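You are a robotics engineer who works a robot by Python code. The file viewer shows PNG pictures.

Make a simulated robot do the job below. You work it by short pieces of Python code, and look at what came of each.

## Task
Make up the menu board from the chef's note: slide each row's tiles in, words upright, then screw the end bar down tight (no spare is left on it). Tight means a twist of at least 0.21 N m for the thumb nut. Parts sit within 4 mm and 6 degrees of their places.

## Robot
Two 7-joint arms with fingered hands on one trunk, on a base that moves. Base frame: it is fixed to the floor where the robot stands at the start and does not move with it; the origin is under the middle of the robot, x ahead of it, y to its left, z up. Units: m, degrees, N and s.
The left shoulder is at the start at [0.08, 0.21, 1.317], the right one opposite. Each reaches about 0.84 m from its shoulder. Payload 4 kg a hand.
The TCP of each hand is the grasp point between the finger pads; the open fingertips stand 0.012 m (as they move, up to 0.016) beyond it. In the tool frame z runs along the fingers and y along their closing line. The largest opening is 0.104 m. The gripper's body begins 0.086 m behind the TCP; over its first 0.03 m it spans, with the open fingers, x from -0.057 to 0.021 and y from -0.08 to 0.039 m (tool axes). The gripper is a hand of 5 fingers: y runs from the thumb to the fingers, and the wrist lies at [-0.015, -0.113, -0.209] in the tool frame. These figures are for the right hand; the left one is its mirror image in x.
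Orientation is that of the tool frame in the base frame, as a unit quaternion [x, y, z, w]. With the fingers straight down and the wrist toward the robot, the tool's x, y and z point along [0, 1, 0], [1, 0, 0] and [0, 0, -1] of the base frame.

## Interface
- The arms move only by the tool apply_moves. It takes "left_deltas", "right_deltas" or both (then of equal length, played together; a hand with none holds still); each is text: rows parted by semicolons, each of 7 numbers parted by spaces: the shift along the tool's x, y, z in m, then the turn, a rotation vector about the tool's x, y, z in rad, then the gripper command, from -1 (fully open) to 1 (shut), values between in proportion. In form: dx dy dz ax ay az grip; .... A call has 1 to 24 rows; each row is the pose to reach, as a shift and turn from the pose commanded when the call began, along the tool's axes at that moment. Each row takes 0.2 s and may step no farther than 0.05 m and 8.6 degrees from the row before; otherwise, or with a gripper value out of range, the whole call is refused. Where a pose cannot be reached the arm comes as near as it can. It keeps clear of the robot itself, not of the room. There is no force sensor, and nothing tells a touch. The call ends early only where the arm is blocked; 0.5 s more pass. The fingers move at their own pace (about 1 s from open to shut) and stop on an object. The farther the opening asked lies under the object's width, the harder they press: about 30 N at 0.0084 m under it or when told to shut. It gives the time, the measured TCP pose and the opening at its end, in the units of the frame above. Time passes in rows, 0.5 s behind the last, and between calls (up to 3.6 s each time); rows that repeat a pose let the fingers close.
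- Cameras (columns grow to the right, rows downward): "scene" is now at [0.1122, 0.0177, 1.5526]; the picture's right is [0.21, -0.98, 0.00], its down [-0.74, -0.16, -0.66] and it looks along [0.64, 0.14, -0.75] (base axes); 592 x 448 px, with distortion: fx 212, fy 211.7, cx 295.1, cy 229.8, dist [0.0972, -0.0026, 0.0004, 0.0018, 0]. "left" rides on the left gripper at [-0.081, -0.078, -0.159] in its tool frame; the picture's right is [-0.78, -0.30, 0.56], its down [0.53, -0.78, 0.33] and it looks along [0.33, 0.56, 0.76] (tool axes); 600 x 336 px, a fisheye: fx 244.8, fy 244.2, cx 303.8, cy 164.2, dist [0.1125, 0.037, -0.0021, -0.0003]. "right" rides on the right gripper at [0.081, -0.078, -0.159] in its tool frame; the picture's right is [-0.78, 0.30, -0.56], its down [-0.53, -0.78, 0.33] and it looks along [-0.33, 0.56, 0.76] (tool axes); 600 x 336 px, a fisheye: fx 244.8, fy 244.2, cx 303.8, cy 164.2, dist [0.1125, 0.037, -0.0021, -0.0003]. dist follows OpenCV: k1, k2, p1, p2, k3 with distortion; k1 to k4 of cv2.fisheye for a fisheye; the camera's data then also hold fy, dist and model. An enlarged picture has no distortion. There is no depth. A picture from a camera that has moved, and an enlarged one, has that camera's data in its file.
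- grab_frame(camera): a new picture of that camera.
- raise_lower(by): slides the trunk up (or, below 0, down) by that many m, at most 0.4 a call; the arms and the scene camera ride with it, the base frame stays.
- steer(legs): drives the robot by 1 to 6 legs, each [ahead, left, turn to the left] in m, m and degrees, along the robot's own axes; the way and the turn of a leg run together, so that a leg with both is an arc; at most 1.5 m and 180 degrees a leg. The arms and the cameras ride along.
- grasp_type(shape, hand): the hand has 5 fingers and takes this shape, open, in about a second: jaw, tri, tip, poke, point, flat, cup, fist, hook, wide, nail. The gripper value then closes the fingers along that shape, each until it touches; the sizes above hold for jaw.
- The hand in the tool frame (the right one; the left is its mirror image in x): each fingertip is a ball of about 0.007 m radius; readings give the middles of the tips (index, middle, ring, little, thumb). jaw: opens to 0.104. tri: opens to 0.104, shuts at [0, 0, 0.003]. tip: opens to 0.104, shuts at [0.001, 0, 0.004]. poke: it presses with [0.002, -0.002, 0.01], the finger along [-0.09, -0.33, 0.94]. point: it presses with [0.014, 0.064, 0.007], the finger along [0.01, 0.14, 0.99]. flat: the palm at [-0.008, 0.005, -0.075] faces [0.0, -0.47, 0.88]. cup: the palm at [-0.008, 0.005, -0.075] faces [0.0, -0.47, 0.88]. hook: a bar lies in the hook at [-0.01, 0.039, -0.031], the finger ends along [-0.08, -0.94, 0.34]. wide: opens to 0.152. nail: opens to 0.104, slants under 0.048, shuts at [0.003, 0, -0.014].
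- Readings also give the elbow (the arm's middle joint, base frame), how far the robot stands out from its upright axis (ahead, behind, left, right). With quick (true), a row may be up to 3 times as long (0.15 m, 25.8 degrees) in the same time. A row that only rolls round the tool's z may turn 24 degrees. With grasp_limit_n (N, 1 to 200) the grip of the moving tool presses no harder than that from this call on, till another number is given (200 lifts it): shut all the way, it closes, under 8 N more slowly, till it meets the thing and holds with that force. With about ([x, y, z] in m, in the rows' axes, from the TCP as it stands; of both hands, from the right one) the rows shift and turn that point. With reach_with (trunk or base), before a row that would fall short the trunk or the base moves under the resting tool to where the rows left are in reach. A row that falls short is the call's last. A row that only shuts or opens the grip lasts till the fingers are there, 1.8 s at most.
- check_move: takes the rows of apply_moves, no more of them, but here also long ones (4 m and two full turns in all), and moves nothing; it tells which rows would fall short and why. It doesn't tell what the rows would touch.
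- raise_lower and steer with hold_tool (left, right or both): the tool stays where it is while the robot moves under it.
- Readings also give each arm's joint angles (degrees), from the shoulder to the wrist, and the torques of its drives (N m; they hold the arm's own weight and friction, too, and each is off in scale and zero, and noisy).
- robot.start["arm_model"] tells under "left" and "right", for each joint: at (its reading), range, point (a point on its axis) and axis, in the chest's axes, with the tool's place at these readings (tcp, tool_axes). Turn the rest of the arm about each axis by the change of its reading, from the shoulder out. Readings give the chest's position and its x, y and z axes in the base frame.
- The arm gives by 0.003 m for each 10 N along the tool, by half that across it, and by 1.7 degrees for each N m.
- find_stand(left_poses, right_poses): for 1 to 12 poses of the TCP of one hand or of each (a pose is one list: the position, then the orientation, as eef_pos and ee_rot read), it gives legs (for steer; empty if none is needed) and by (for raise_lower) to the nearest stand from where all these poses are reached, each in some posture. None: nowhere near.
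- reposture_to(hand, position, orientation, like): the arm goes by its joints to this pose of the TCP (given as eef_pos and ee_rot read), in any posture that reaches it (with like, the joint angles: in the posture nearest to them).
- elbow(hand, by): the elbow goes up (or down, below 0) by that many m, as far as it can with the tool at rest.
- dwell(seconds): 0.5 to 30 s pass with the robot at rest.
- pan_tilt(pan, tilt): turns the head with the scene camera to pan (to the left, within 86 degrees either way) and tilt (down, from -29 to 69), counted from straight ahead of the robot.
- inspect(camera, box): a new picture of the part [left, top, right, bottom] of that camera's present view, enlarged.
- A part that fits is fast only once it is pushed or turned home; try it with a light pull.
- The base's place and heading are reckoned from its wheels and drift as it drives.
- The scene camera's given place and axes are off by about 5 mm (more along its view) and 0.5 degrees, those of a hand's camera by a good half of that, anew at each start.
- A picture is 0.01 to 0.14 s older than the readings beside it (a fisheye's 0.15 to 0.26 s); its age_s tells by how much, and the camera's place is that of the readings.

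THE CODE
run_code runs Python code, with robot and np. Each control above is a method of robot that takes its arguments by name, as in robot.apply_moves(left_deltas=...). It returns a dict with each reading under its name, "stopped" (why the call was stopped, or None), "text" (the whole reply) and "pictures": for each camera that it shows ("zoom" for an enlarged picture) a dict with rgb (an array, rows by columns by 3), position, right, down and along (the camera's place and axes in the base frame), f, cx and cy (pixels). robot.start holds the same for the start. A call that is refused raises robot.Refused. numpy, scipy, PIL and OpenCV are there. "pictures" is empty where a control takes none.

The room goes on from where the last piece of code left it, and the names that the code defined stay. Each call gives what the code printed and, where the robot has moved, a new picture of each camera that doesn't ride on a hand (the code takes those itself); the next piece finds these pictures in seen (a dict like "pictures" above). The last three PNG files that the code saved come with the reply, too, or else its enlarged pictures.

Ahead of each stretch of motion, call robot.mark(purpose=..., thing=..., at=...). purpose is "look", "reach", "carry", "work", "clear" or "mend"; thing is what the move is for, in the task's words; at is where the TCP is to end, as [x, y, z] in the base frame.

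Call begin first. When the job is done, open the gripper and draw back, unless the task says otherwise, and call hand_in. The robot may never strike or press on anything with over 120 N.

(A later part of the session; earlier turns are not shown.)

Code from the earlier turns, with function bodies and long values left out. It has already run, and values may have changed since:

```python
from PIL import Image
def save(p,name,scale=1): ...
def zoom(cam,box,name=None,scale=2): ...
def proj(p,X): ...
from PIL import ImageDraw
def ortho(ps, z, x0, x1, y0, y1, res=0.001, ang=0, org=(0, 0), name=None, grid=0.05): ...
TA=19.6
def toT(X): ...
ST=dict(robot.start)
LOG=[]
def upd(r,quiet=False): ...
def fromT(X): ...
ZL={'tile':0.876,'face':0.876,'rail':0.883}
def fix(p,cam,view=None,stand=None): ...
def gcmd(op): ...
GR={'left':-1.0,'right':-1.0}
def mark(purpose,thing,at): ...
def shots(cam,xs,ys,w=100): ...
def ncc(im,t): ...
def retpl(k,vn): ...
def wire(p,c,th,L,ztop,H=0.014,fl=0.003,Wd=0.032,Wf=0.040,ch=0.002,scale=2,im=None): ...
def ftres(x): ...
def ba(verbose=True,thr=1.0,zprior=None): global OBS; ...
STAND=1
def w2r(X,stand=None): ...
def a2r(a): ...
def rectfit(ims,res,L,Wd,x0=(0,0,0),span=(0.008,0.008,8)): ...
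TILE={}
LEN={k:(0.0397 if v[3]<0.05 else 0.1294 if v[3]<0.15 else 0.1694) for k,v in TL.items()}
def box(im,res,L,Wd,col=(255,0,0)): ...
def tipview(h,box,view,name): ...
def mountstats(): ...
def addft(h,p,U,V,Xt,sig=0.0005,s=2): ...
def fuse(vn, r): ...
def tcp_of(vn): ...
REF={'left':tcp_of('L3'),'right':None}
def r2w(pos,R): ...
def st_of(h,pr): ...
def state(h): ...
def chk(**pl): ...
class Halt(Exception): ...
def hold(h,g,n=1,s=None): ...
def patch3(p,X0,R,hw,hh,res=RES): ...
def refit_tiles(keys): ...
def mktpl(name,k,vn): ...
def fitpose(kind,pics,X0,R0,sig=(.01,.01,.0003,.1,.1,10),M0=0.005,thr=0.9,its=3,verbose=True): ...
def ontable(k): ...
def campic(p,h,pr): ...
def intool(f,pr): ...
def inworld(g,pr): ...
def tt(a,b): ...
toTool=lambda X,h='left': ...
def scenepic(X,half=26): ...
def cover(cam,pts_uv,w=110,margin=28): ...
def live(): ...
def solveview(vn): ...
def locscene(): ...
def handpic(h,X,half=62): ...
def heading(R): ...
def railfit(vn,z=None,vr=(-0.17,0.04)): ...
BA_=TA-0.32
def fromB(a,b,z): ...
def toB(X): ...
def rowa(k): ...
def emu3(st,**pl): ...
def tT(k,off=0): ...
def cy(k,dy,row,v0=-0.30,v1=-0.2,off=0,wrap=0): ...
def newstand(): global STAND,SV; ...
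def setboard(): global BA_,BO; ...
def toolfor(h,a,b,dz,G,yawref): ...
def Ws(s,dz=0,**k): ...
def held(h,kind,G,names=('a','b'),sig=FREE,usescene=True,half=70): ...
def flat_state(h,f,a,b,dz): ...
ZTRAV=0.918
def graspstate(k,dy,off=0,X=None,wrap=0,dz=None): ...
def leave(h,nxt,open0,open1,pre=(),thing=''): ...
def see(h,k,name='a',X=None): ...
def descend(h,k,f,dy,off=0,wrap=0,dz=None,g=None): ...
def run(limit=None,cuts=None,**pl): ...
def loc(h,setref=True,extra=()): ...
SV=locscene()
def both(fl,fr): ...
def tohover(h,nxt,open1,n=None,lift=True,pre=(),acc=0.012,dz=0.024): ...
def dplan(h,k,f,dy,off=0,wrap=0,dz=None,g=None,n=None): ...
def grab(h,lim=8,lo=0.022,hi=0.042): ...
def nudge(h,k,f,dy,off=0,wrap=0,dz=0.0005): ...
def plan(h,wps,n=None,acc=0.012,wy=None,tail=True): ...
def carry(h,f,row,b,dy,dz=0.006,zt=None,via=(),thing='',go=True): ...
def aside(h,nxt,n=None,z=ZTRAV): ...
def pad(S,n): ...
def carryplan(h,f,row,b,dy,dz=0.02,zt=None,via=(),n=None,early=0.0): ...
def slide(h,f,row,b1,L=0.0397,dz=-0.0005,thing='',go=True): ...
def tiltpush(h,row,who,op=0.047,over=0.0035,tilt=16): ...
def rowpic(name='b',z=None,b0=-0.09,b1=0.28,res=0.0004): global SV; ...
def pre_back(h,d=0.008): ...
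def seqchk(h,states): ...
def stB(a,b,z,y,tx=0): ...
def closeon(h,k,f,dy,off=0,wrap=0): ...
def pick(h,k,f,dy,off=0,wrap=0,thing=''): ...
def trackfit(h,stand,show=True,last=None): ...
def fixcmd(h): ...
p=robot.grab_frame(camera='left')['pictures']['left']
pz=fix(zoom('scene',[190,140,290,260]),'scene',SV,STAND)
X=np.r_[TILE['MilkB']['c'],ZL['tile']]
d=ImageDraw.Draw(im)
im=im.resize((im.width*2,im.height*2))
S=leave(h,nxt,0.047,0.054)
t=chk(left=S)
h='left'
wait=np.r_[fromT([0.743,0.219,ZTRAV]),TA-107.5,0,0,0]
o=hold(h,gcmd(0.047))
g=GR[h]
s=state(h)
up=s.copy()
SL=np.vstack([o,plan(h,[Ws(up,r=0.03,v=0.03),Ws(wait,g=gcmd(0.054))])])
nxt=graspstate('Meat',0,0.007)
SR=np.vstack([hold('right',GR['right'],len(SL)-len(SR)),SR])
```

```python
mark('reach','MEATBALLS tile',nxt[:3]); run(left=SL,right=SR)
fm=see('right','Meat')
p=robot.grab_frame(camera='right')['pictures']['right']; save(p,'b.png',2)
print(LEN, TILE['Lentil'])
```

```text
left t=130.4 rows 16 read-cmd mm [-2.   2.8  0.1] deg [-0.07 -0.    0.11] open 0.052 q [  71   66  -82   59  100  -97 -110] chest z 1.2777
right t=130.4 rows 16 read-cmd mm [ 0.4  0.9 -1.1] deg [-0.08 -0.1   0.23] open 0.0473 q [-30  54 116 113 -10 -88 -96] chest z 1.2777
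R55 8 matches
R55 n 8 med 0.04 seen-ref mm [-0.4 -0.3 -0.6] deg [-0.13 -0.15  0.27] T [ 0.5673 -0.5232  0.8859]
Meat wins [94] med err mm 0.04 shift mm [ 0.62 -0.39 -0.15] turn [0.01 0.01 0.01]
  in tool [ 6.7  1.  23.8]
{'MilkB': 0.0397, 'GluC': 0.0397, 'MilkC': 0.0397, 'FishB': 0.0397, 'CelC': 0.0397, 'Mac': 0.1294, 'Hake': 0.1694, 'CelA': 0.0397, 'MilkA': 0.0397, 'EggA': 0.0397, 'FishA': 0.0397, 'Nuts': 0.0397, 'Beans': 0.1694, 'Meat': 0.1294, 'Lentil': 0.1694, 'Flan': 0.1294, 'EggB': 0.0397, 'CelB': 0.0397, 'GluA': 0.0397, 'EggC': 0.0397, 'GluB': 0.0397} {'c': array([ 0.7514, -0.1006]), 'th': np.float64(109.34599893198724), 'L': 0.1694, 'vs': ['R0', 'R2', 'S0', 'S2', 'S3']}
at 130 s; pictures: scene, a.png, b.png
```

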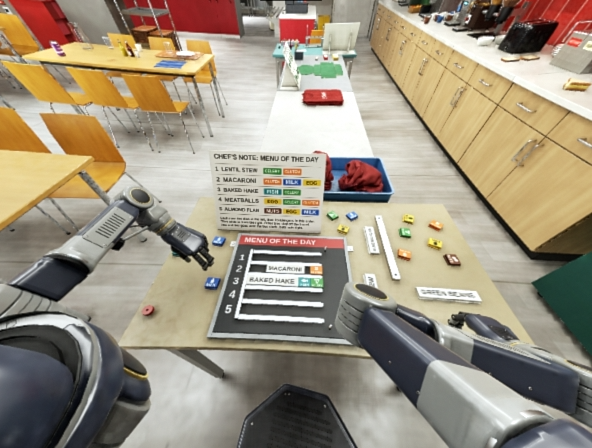

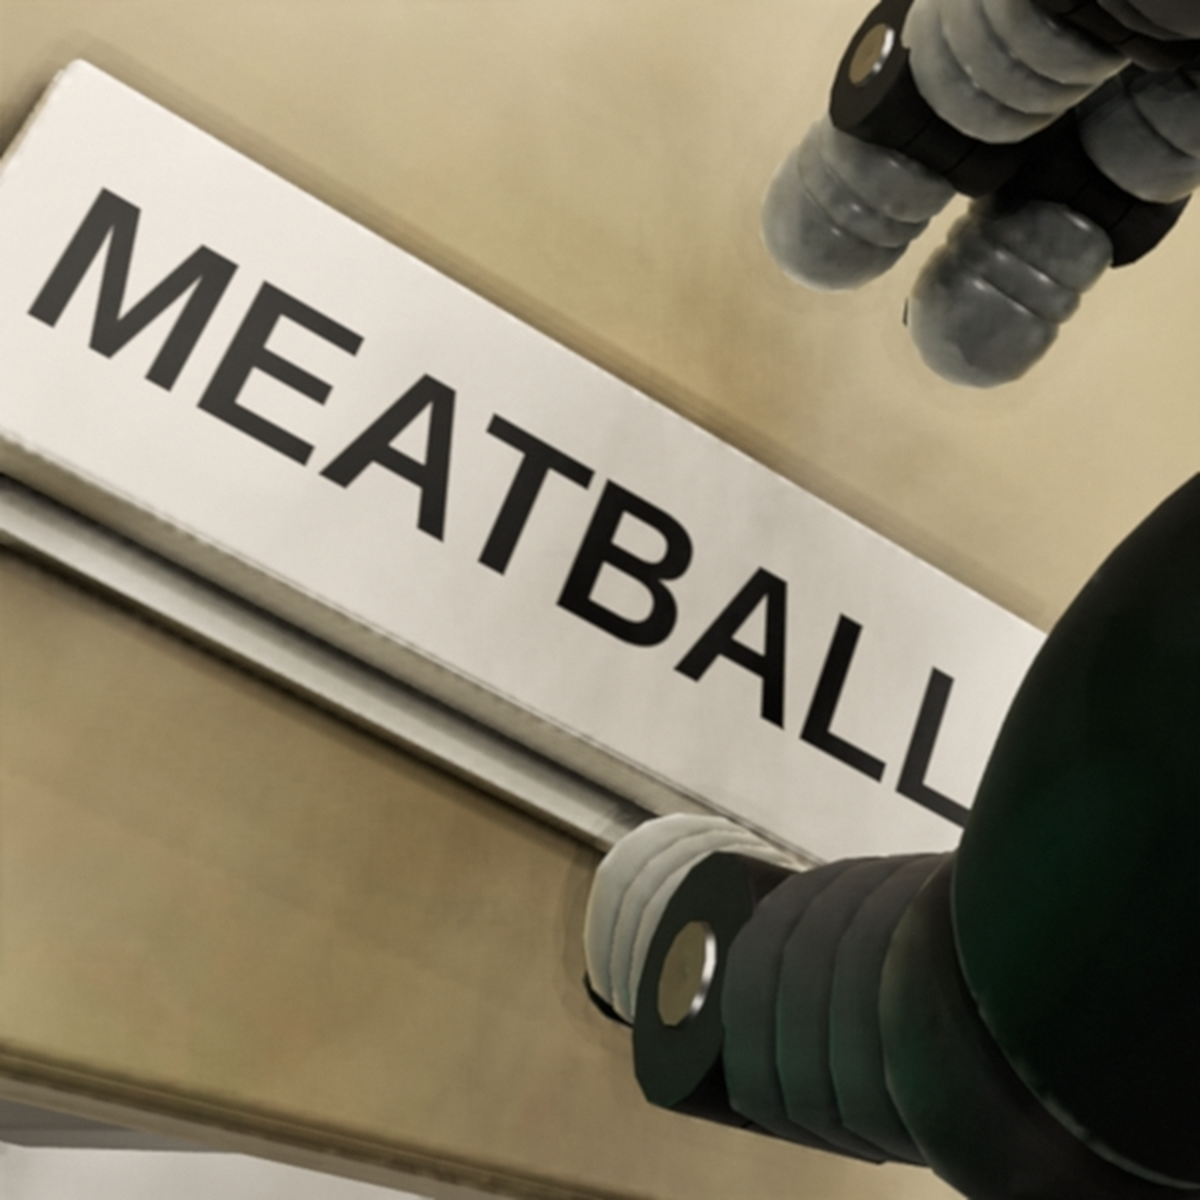

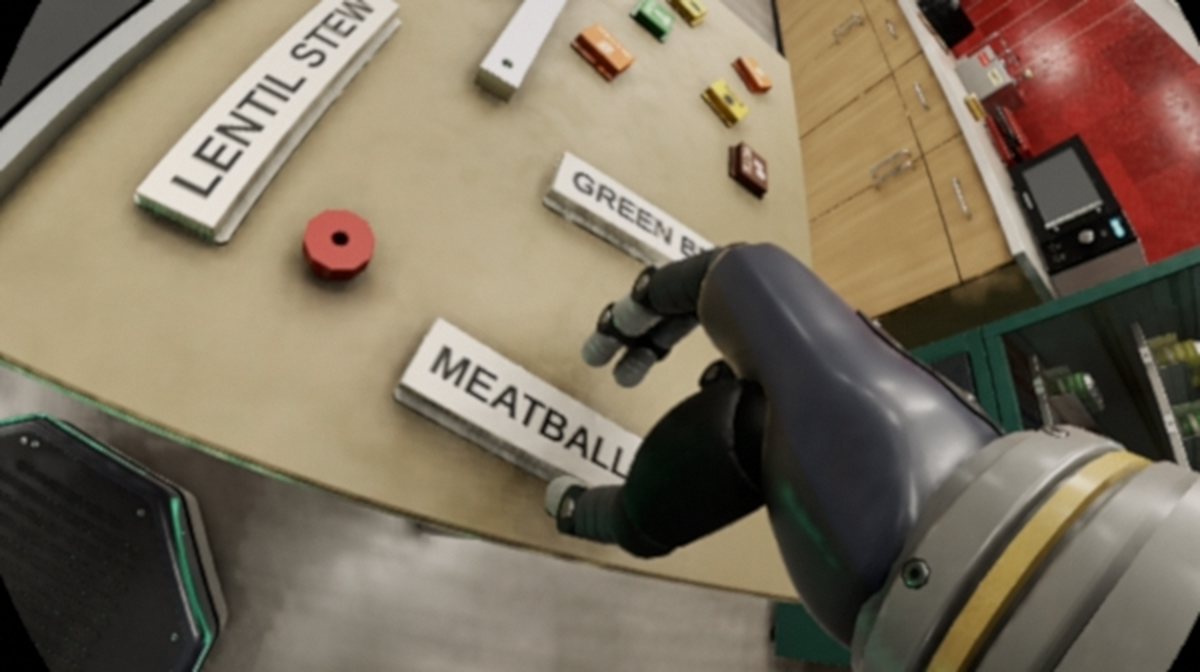

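```python
h='right'
NUTP=[campic(zoom('right',[130,85,210,165]),'right',REF['right'])]; save(NUTP[0],'a.png',1)
g0=graspstate('Meat',0,0.007,fm); gl=graspstate('Lentil',0,0.004)
up=lambda s,z=ZTRAV: np.r_[s[:2],z,s[3:]]
sq=[g0,up(g0),stB(rowa(4),-0.077,ZTRAV,0),stB(rowa(4),-0.077,0.8765,0),stB(rowa(4),-0.022,0.8765,0),stB(rowa(4),-0.022,ZTRAV,0),up(gl),gl,up(gl),stB(rowa(1),-0.1,ZTRAV,0),stB(rowa(1),-0.1,0.8765,0),stB(rowa(1),-0.038,0.8765,0)]
print(seqchk(h,sq)); print(toT(gl[:3]),gl[3])
ps=[fix(scenepic(fromT([u,-0.36,0.86]),30),'scene',SV,STAND) for u in (0.62,0.75,0.9,1.02)]
ph=[campic(zoom('right',b),'right',REF['right']) for b in ([50,0,210,160],)]
ortho(ph,ZL['tile'],0.55,0.85,-0.5,-0.28,res=0.0004,ang=TA,name='b',grid=0.05);
```

```text
every row is in reach
[ 0.6781 -0.3469  0.8626] 109.34599893198724
at 130 s; pictures: scene, a.png, b.png
```

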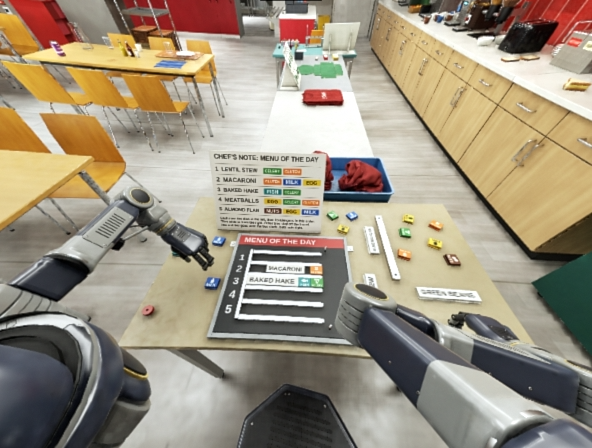

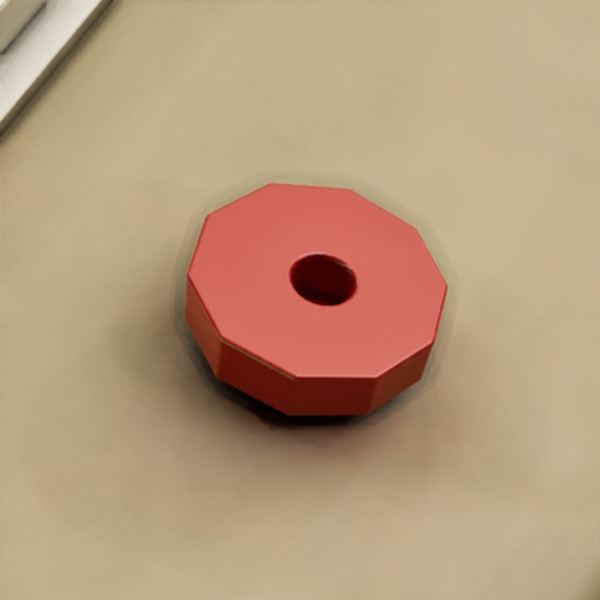

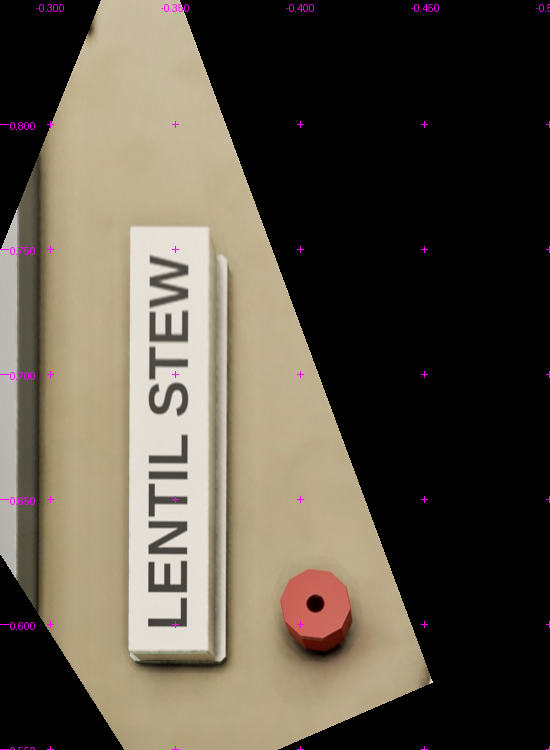

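```python
fm=pick('right','Meat',fm,0,0.006,thing='MEATBALLS tile')
print(ST['right_opening'])
```

```text
right t=131.6 rows 5 read-cmd mm [-0.2  2.5  1.2] deg [ 0.07 -0.31 -0.19] open 0.0473 q [-32  52 119 110  -7 -85 -97] chest z 1.2777
R56 5 matches
R56 n 5 med 0.05 seen-ref mm [-0.6 -1.   3.3] deg [-0.16 -0.17 -0.18] T [ 0.5675 -0.5232  0.8658]
Meat wins [79] med err mm 0.04 shift mm [ 0.12  0.03 -0.23] turn [ 0.    0.01 -0.  ]
  in tool [6.9 0.9 3.8]
right t=132.5 rows 2 read-cmd mm [ 0.1  3.8 -0.7] deg [-0.09 -0.04 -0.24] open 0.0371 q [-32  52 119 110  -7 -84 -97] chest z 1.2785
[0.0091, 0.0278, 0.0038] [-0.0001, -0.0263, 0.0032]
Traceback (most recent call last):
  File "code106", line 1, in <module>
    fm=pick('right','Meat',fm,0,0.006,thing='MEATBALLS tile')
  File "code81", line 15, in pick
    f=see(h,k,None,f); return closeon(h,k,f,dy,off,wrap)
                              ~~~~~~~^^^^^^^^^^^^^^^^^^^
  File "code81", line 10, in closeon
    assert lo<ST[h+'_opening']<hi,'opening'
           ^^^^^^^^^^^^^^^^^^^^^^
AssertionError: opening
at 132 s; pictures: scene, 976_zoom.png, 977_zoom.png, 979_zoom.png
```

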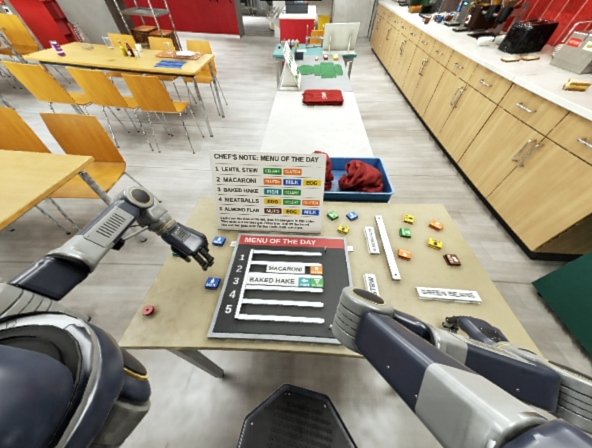

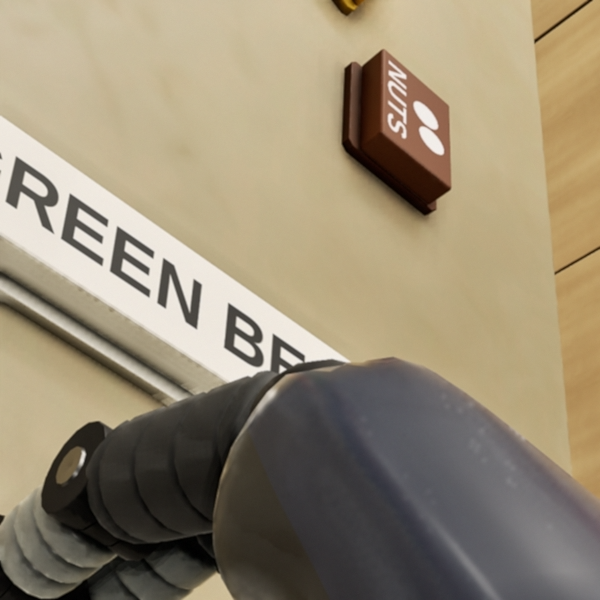

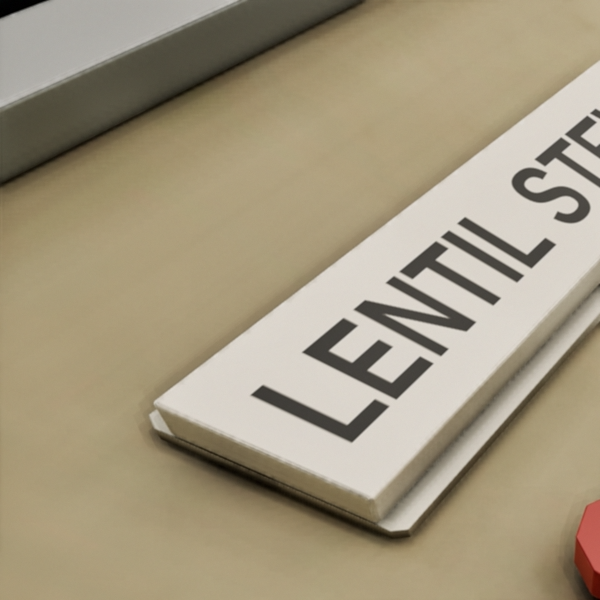

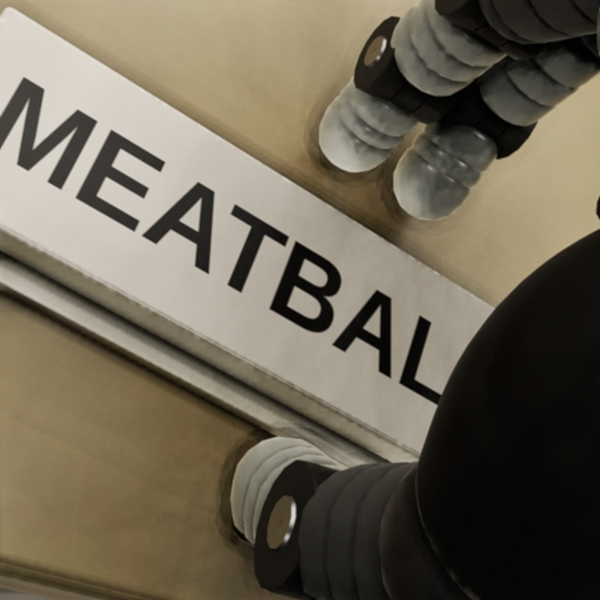

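```python
f=see('right','Meat','a',fm); print(REF['right'][0], ST['right_fingertips'])
r=robot.check_move(right_deltas='0 0 0 0 0 0 1'); print(r['text']); print([ (k,ST[k]) for k in ST if 'right' in k and ('pos' in k or 'torq' in k)])
print([(L['time'],L.get('right_eef_pos')) for L in LOG[-3:]])
```

```text
R57 5 matches
R57 n 5 med 0.08 seen-ref mm [0.6 0.1 0.1] deg [-0.06  0.04 -0.32] T [ 0.5692 -0.5226  0.8623]
Meat wins [75] med err mm 0.04 shift mm [-0.04 -0.08  0.21] turn [-0.02  0.01  0.04]
  in tool [ 5.9 -0.8 -0.1]
[ 0.7115 -0.3014  0.8623] [[0.0091, 0.0278, 0.0038], [-0.0094, 0.0221, 0.0041], [-0.0253, -0.0076, -0.0553], [-0.0355, -0.0079, -0.0616], [-0.0001, -0.0263, 0.0032]]
every row is in reach
right fingertips at the last pose, as now bent (base frame): [[0.735, -0.286, 0.854], [0.732, -0.304, 0.855], [0.707, -0.325, 0.914], [0.708, -0.336, 0.921], [0.683, -0.304, 0.856]]
[('right_eef_pos', [0.7086, -0.2989, 0.8615]), ('right_joint torques', [0.91, 6.59, -0.05, 1.84, -0.38, 0.03, -0.16])]
[(130.4, [0.7083, -0.3026, 0.8855]), (131.6, [0.7082, -0.3003, 0.8637]), (132.5, [0.7086, -0.2989, 0.8615])]
at 132 s; pictures: scene, a.png
```

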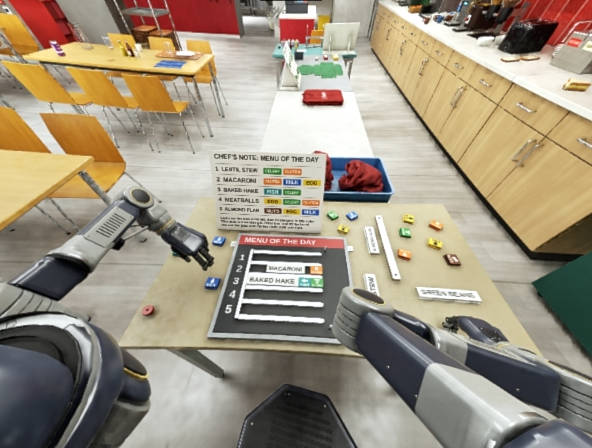

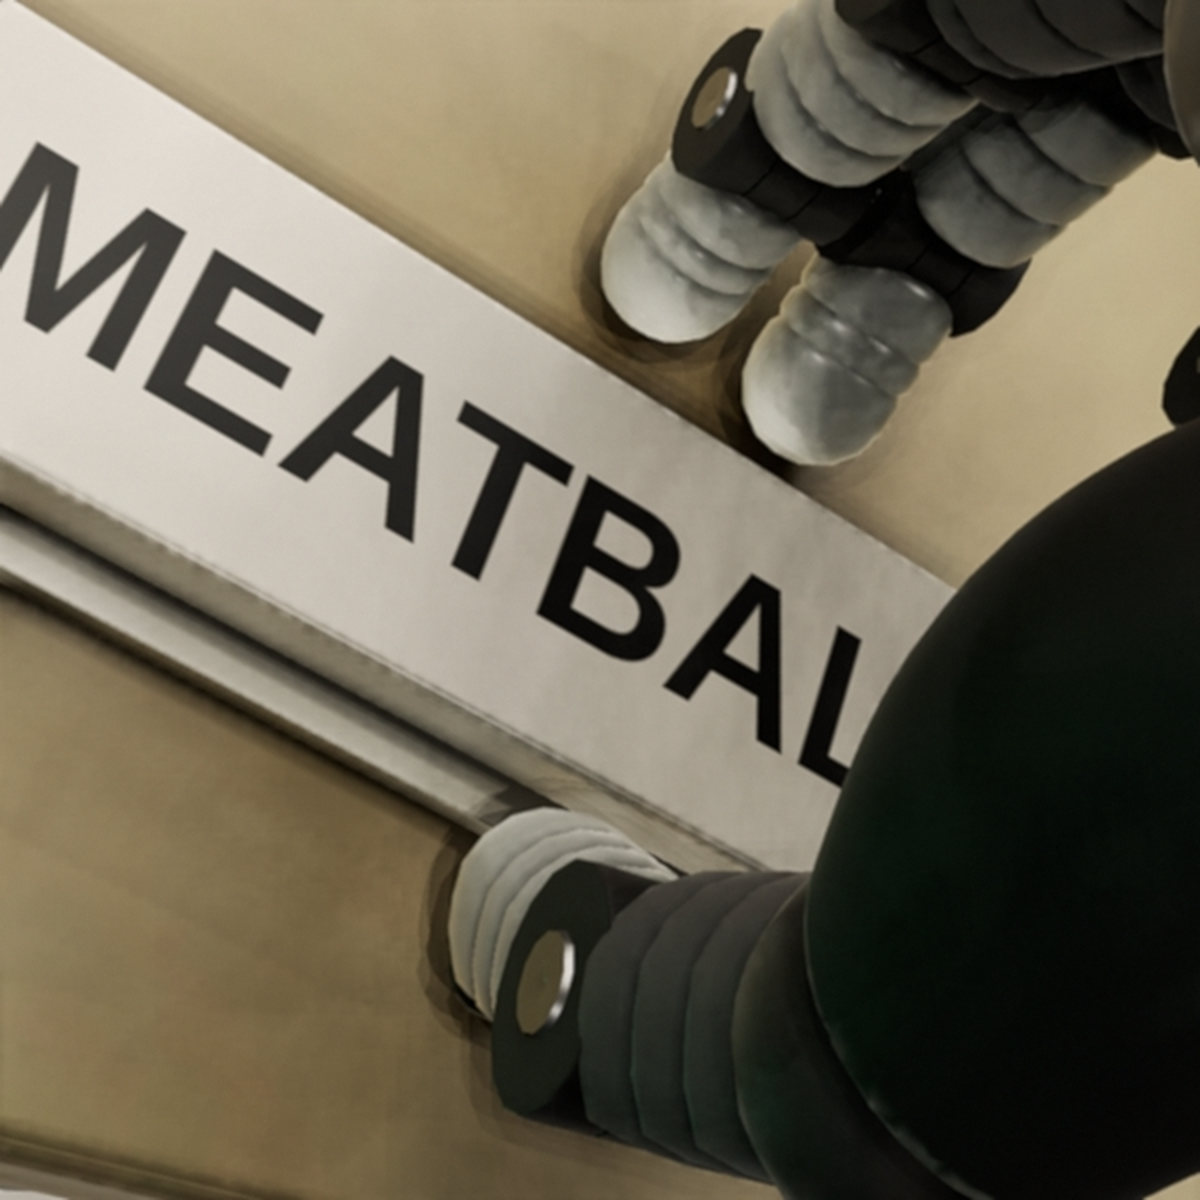

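```python
s=state('right'); s[2]+=0.0007; s[6]=1.0
run(limit=8,right=np.tile(s,(3,1))); print(ST['right_fingertips'])
fm=held('right','Meat',intool(f,REF['right']),usescene=False)
```

```text
right t=133.6 rows 3 read-cmd mm [-1.   3.1 -0.2] deg [ 0.04 -0.    0.16] open 0.0293 q [-32  52 119 110  -7 -84 -97] chest z 1.2785
[[0.0088, 0.0191, 0.0037], [-0.0086, 0.0204, 0.0033], [-0.0256, -0.0071, -0.0576], [-0.0355, -0.0075, -0.063], [0.0002, -0.0244, 0.0027]]
R58 5 matches
R58 n 5 med 0.05 seen-ref mm [ 0.8  0.8 -0.3] deg [ 0.01 -0.08  0.1 ] T [ 0.5702 -0.5221  0.8627]
Meat wins [77] med err mm 0.04 shift mm [-1.93 -0.39  0.32] turn [-0.13  0.37  0.39]
  board mm [-140.4 -330.3  -13.9] rot [-0.02  0.32 -8.15] in tool [ 5.5 -2.7  0.3]
at 134 s; pictures: scene, a.png
```

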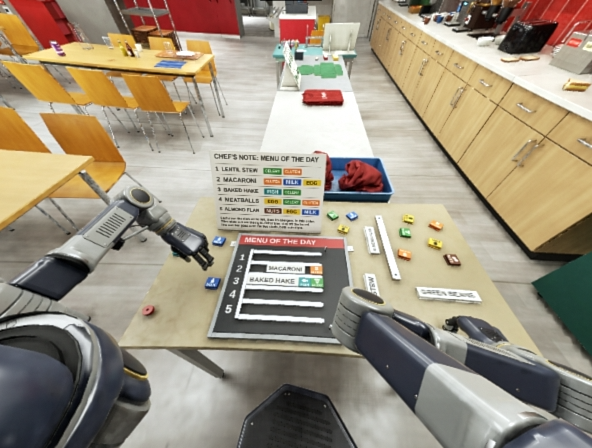

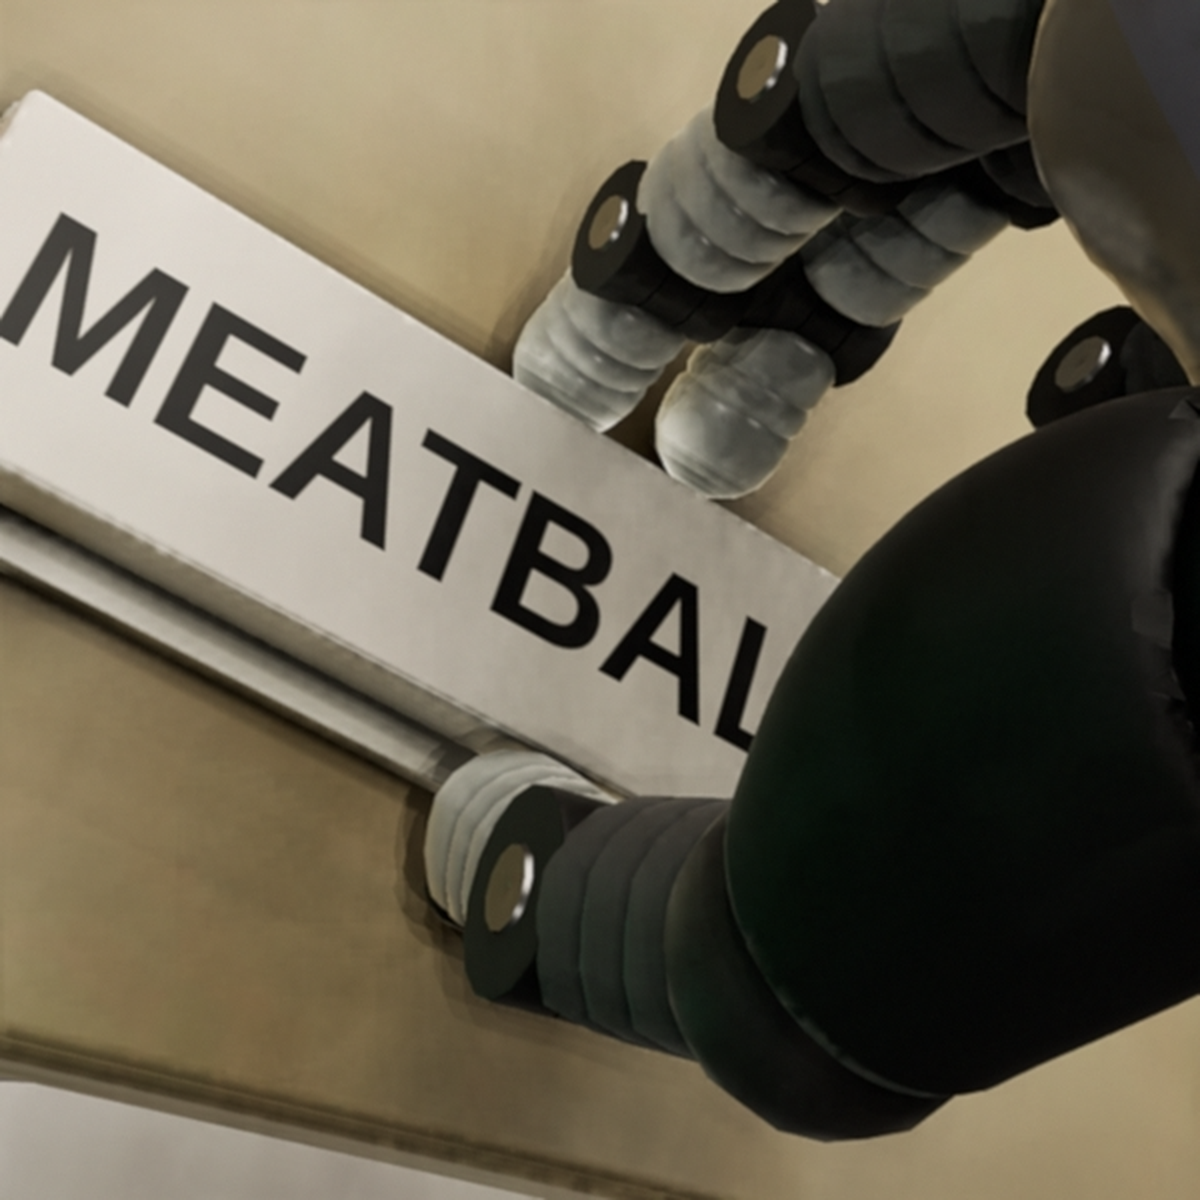

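```python
h='right'
G,S=carryplan(h,fm,4,-0.074,0,dz=0.012); t=chk(right=S); print(len(S),t); assert 'every' in t
mark('carry','MEATBALLS tile',S[-1][:3]); run(right=S)
fm=held(h,'Meat',G,usescene=False); print(ST['right_opening'])
p=robot.grab_frame(camera='right')['pictures']['right']; save(p,'b.png',2)
```

```text
13 every row is in reach
right t=136.4 rows 13 read-cmd mm [-2.4  1.5 -2.4] deg [0.22 0.48 0.1 ] open 0.0265 q [-78  78 126 110 -22 -45 -78] chest z 1.2796
R59 6 matches
R59 n 4 med 0.13 seen-ref mm [-0.5 -0.5  0.1] deg [ 0.2   0.32 -0.  ] T [ 0.6659 -0.2663  0.8893]
Meat wins [78] med err mm 0.04 shift mm [ 1.48 -0.54 -0.09] turn [-0.03  1.49 -0.45]
  board mm [-45.3 -74.9  12. ] rot [-0.03  1.82 -0.25] in tool [ 5.  -1.3  0.9]
0.0265
at 136 s; pictures: scene, a.png, b.png
```

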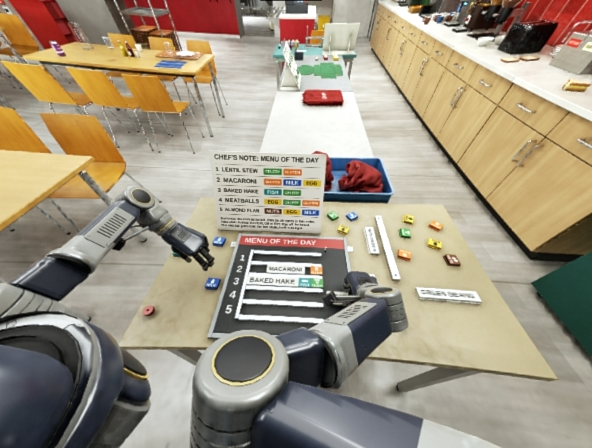

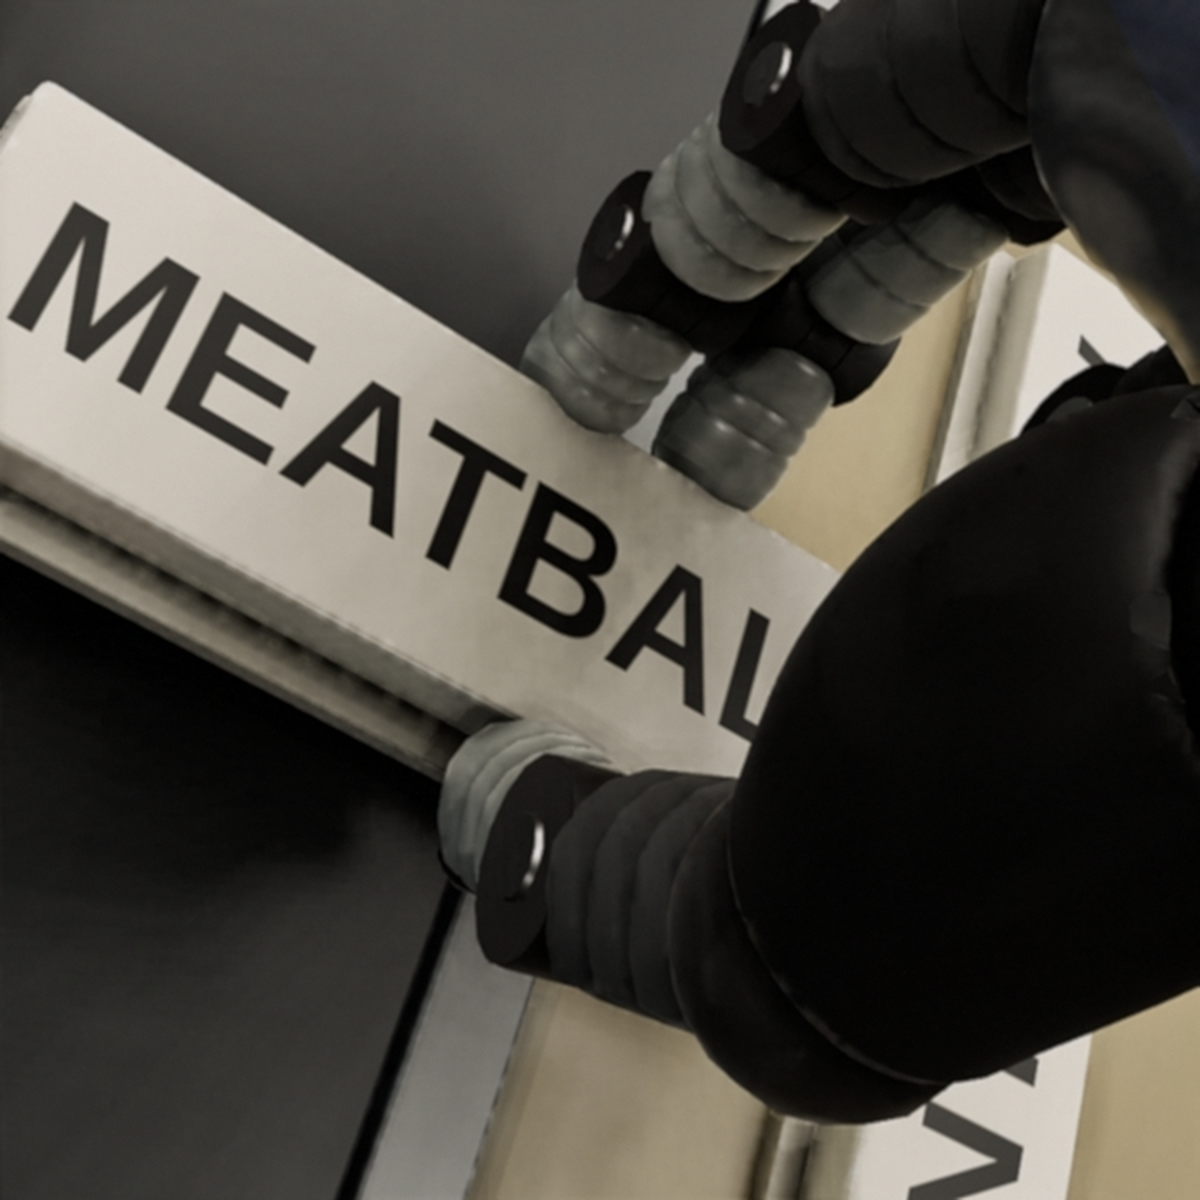

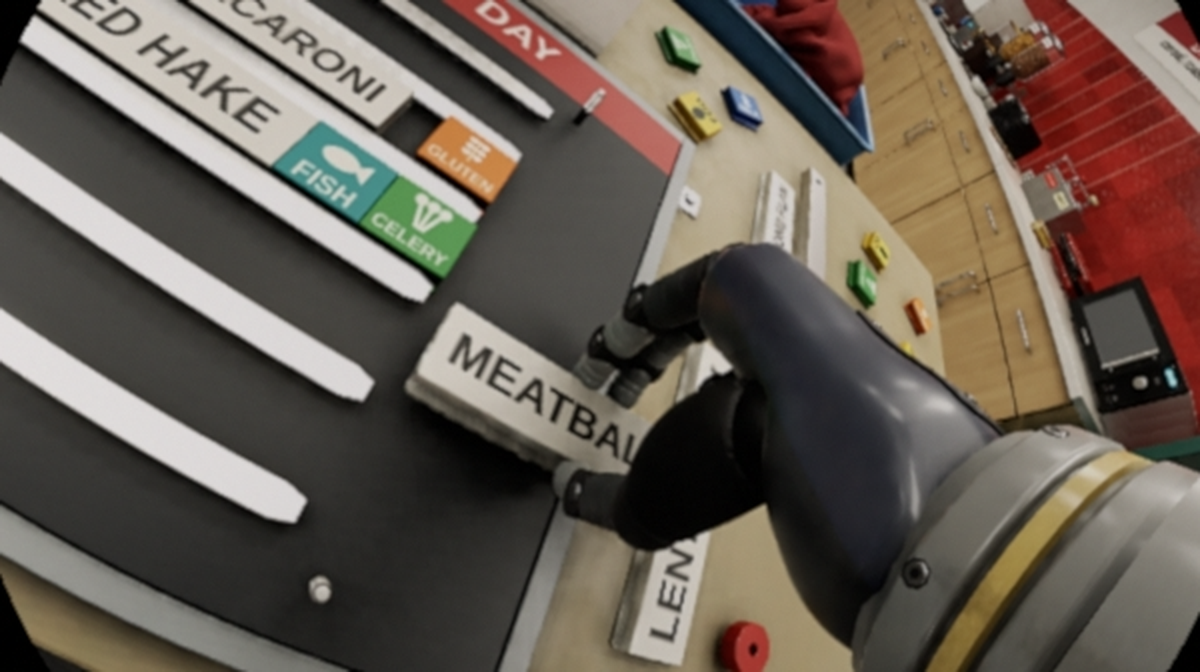

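```python
h='right'
G=intool(fm,REF[h]); s1=toolfor(h,rowa(4),-0.0705,-0.0003,G,BA_); print(s1)
S=plan(h,[Ws(s1,0.004,r=0.003,v=0.008),Ws(s1,v=0.004)],acc=0.008); t=chk(right=S); print(len(S),t); assert 'every' in t
mark('carry','MEATBALLS tile',S[-1][:3]); run(right=S)
fm=held(h,'Meat',G,usescene=False); print(ST['right_opening'])
```

```text
[ 0.7144 -0.0236  0.877  19.1158 -2.0125 -0.3137  1.    ]
4 every row is in reach
right t=137.2 rows 4 read-cmd mm [-1.1  1.6  0.1] deg [-0.22  0.09 -0.  ] open 0.0268 q [-80  75 127 109 -16 -43 -78] chest z 1.2798
R60 10 matches
R60 n 9 med 0.13 seen-ref mm [-0.  -0.4 -0.2] deg [-0.32  0.17  0.12] T [ 0.665  -0.2623  0.8767]
Meat wins [78] med err mm 0.04 shift mm [-0.12  0.03  0.15] turn [-0.13  0.02  0.02]
  board mm [-46.3 -70.9  -0.4] rot [-0.01  0.18 -0.3 ] in tool [ 5.  -1.4  0.8]
0.0268
at 137 s; pictures: scene, a.png
```

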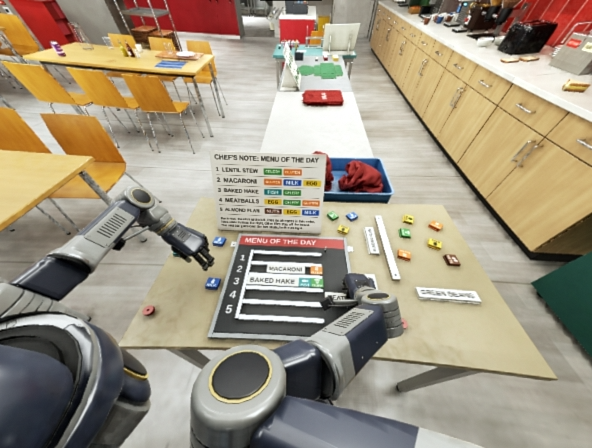

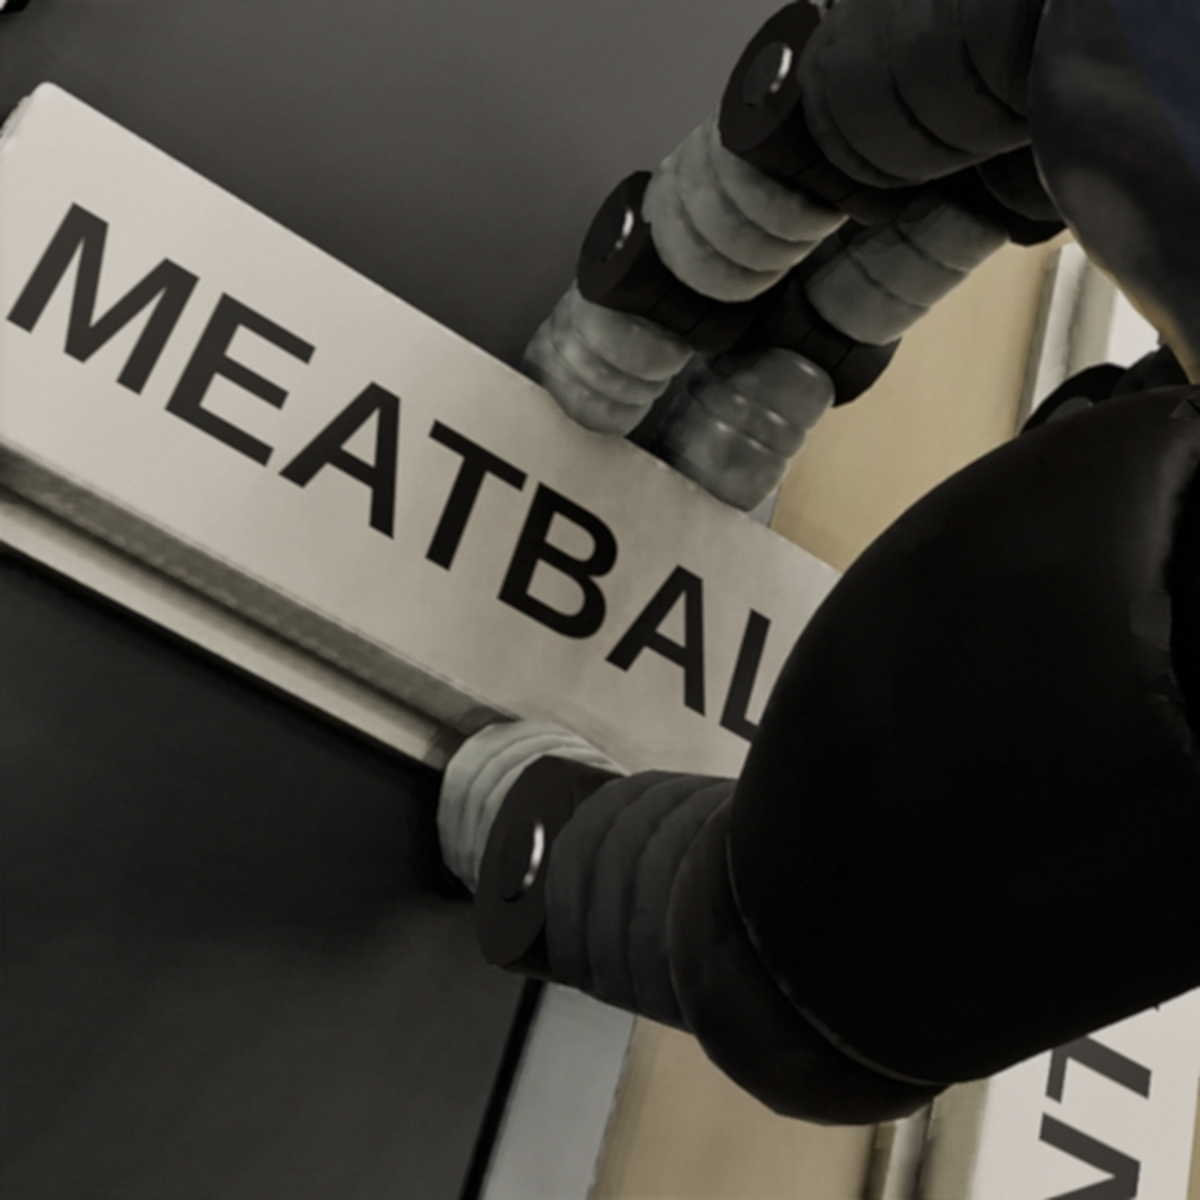

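```python
h='right'
G=intool(fm,REF[h]); s1=flat_state(h,fm,rowa(4),-0.052,-0.0006); s1[3]=state(h)[3]+0.1
S=plan(h,[Ws(s1,v=0.006)],acc=0.006); t=chk(right=S); print(len(S),t); assert 'every' in t
mark('work','MEATBALLS tile',S[-1][:3]); run(right=S)
fm=held(h,'Meat',G,usescene=False); print(ST['right_opening'])
```

```text
5 every row is in reach
right t=138.4 rows 5 read-cmd mm [ 0.3  1.  -0.3] deg [ 0.   -0.08 -0.12] open 0.0275 q [-82  77 128 108 -17 -40 -77] chest z 1.2775
R61 10 matches
R61 n 10 med 0.20 seen-ref mm [ 1.8 -4.1  0.3] deg [-0.13 -0.03 -0.08] T [ 0.6656 -0.2479  0.8768]
Meat wins [78] med err mm 0.04 shift mm [-0.12 -0.73  0.2 ] turn [0.01 0.07 1.43]
  board mm [-45.8 -57.2  -0.1] rot [-0.08  0.22  1.1 ] in tool [ 4.3 -1.5  0.6]
0.0275
at 138 s; pictures: scene, a.png
```

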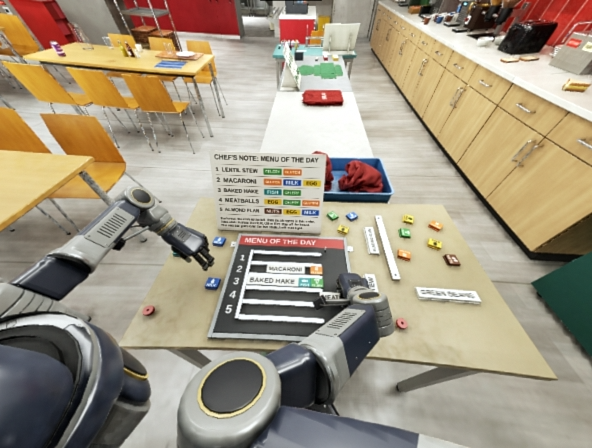

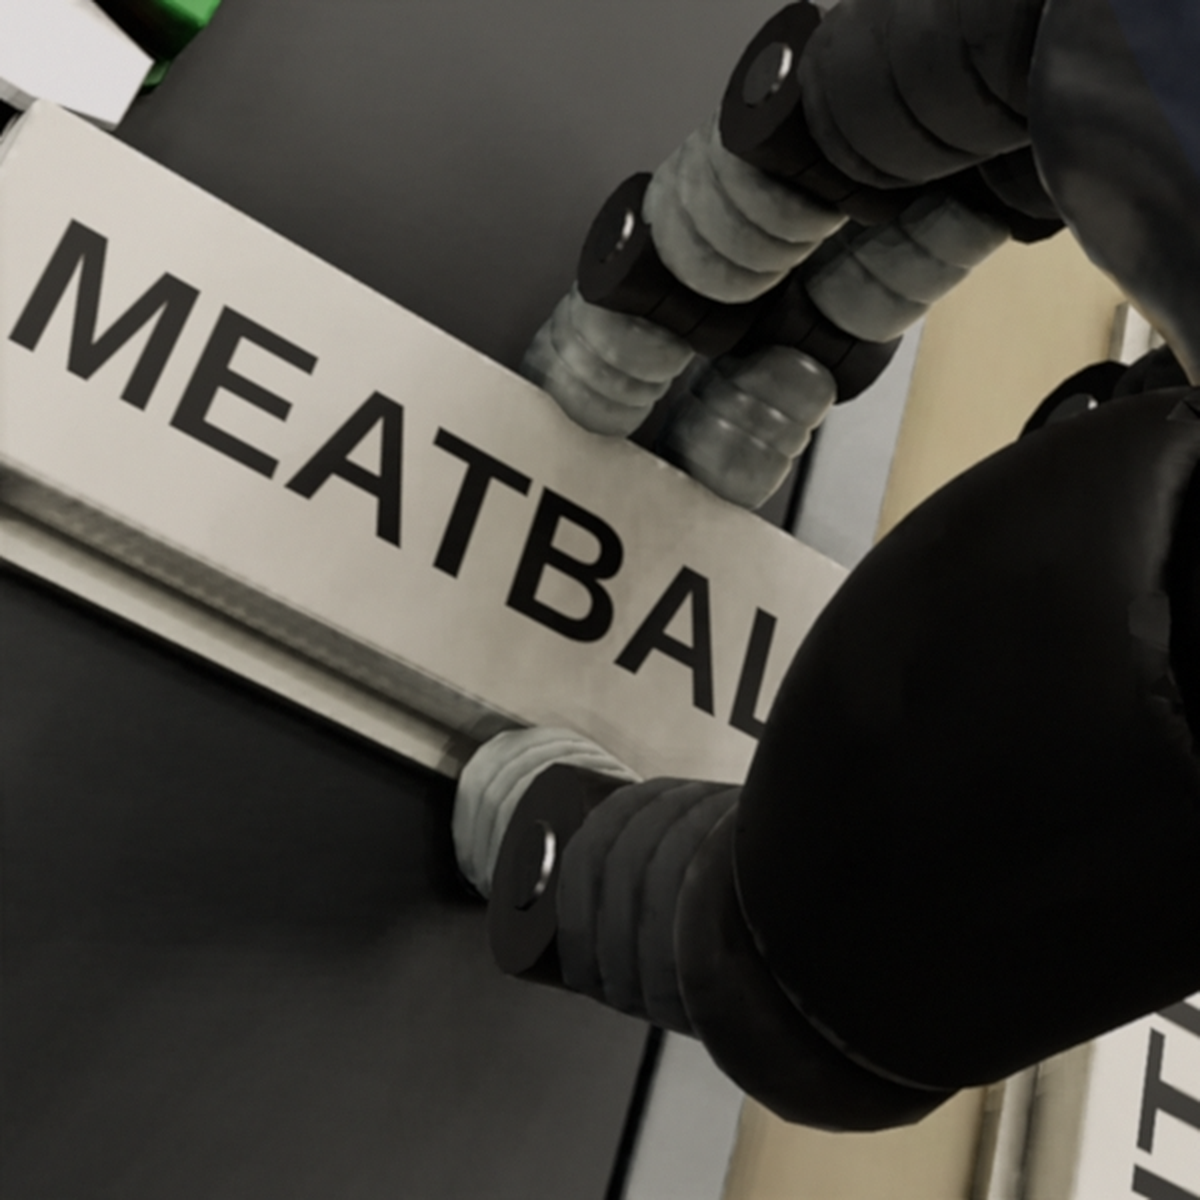

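```python
ph=handpic('right',fromB(rowa(4),0.003,0.87),45); save(ph,'a.png',2)
im=Image.open('a.png'); 
print(ST['right_eef_pos'],ST['right_joint torques'],ST['right_fingertips'])
print([(L['time'],L.get('right_eef_pos'),L.get('right_joint torques')) for L in LOG[-3:]])
```

```text
[0.7068, -0.0063, 0.8762] [-1.11, 10.48, -0.26, -1.56, 0.12, -0.87, 0.09] [[0.0081, 0.0173, 0.0036], [-0.0093, 0.0187, 0.0039], [-0.0245, -0.0039, -0.0646], [-0.0374, -0.0062, -0.0712], [-0.0012, -0.023, 0.0029]]
[(136.4, [0.7128, -0.0266, 0.8867], [0.72, 10.24, -3.67, 1.28, 0.89, 0.15, -0.03]), (137.2, [0.7114, -0.0232, 0.8771], [0.9, 8.57, -1.12, -0.33, 0.09, 0.02, 0.02]), (138.4, [0.7068, -0.0063, 0.8762], [-1.11, 10.48, -0.26, -1.56, 0.12, -0.87, 0.09])]
at 138 s; pictures: a.png
```

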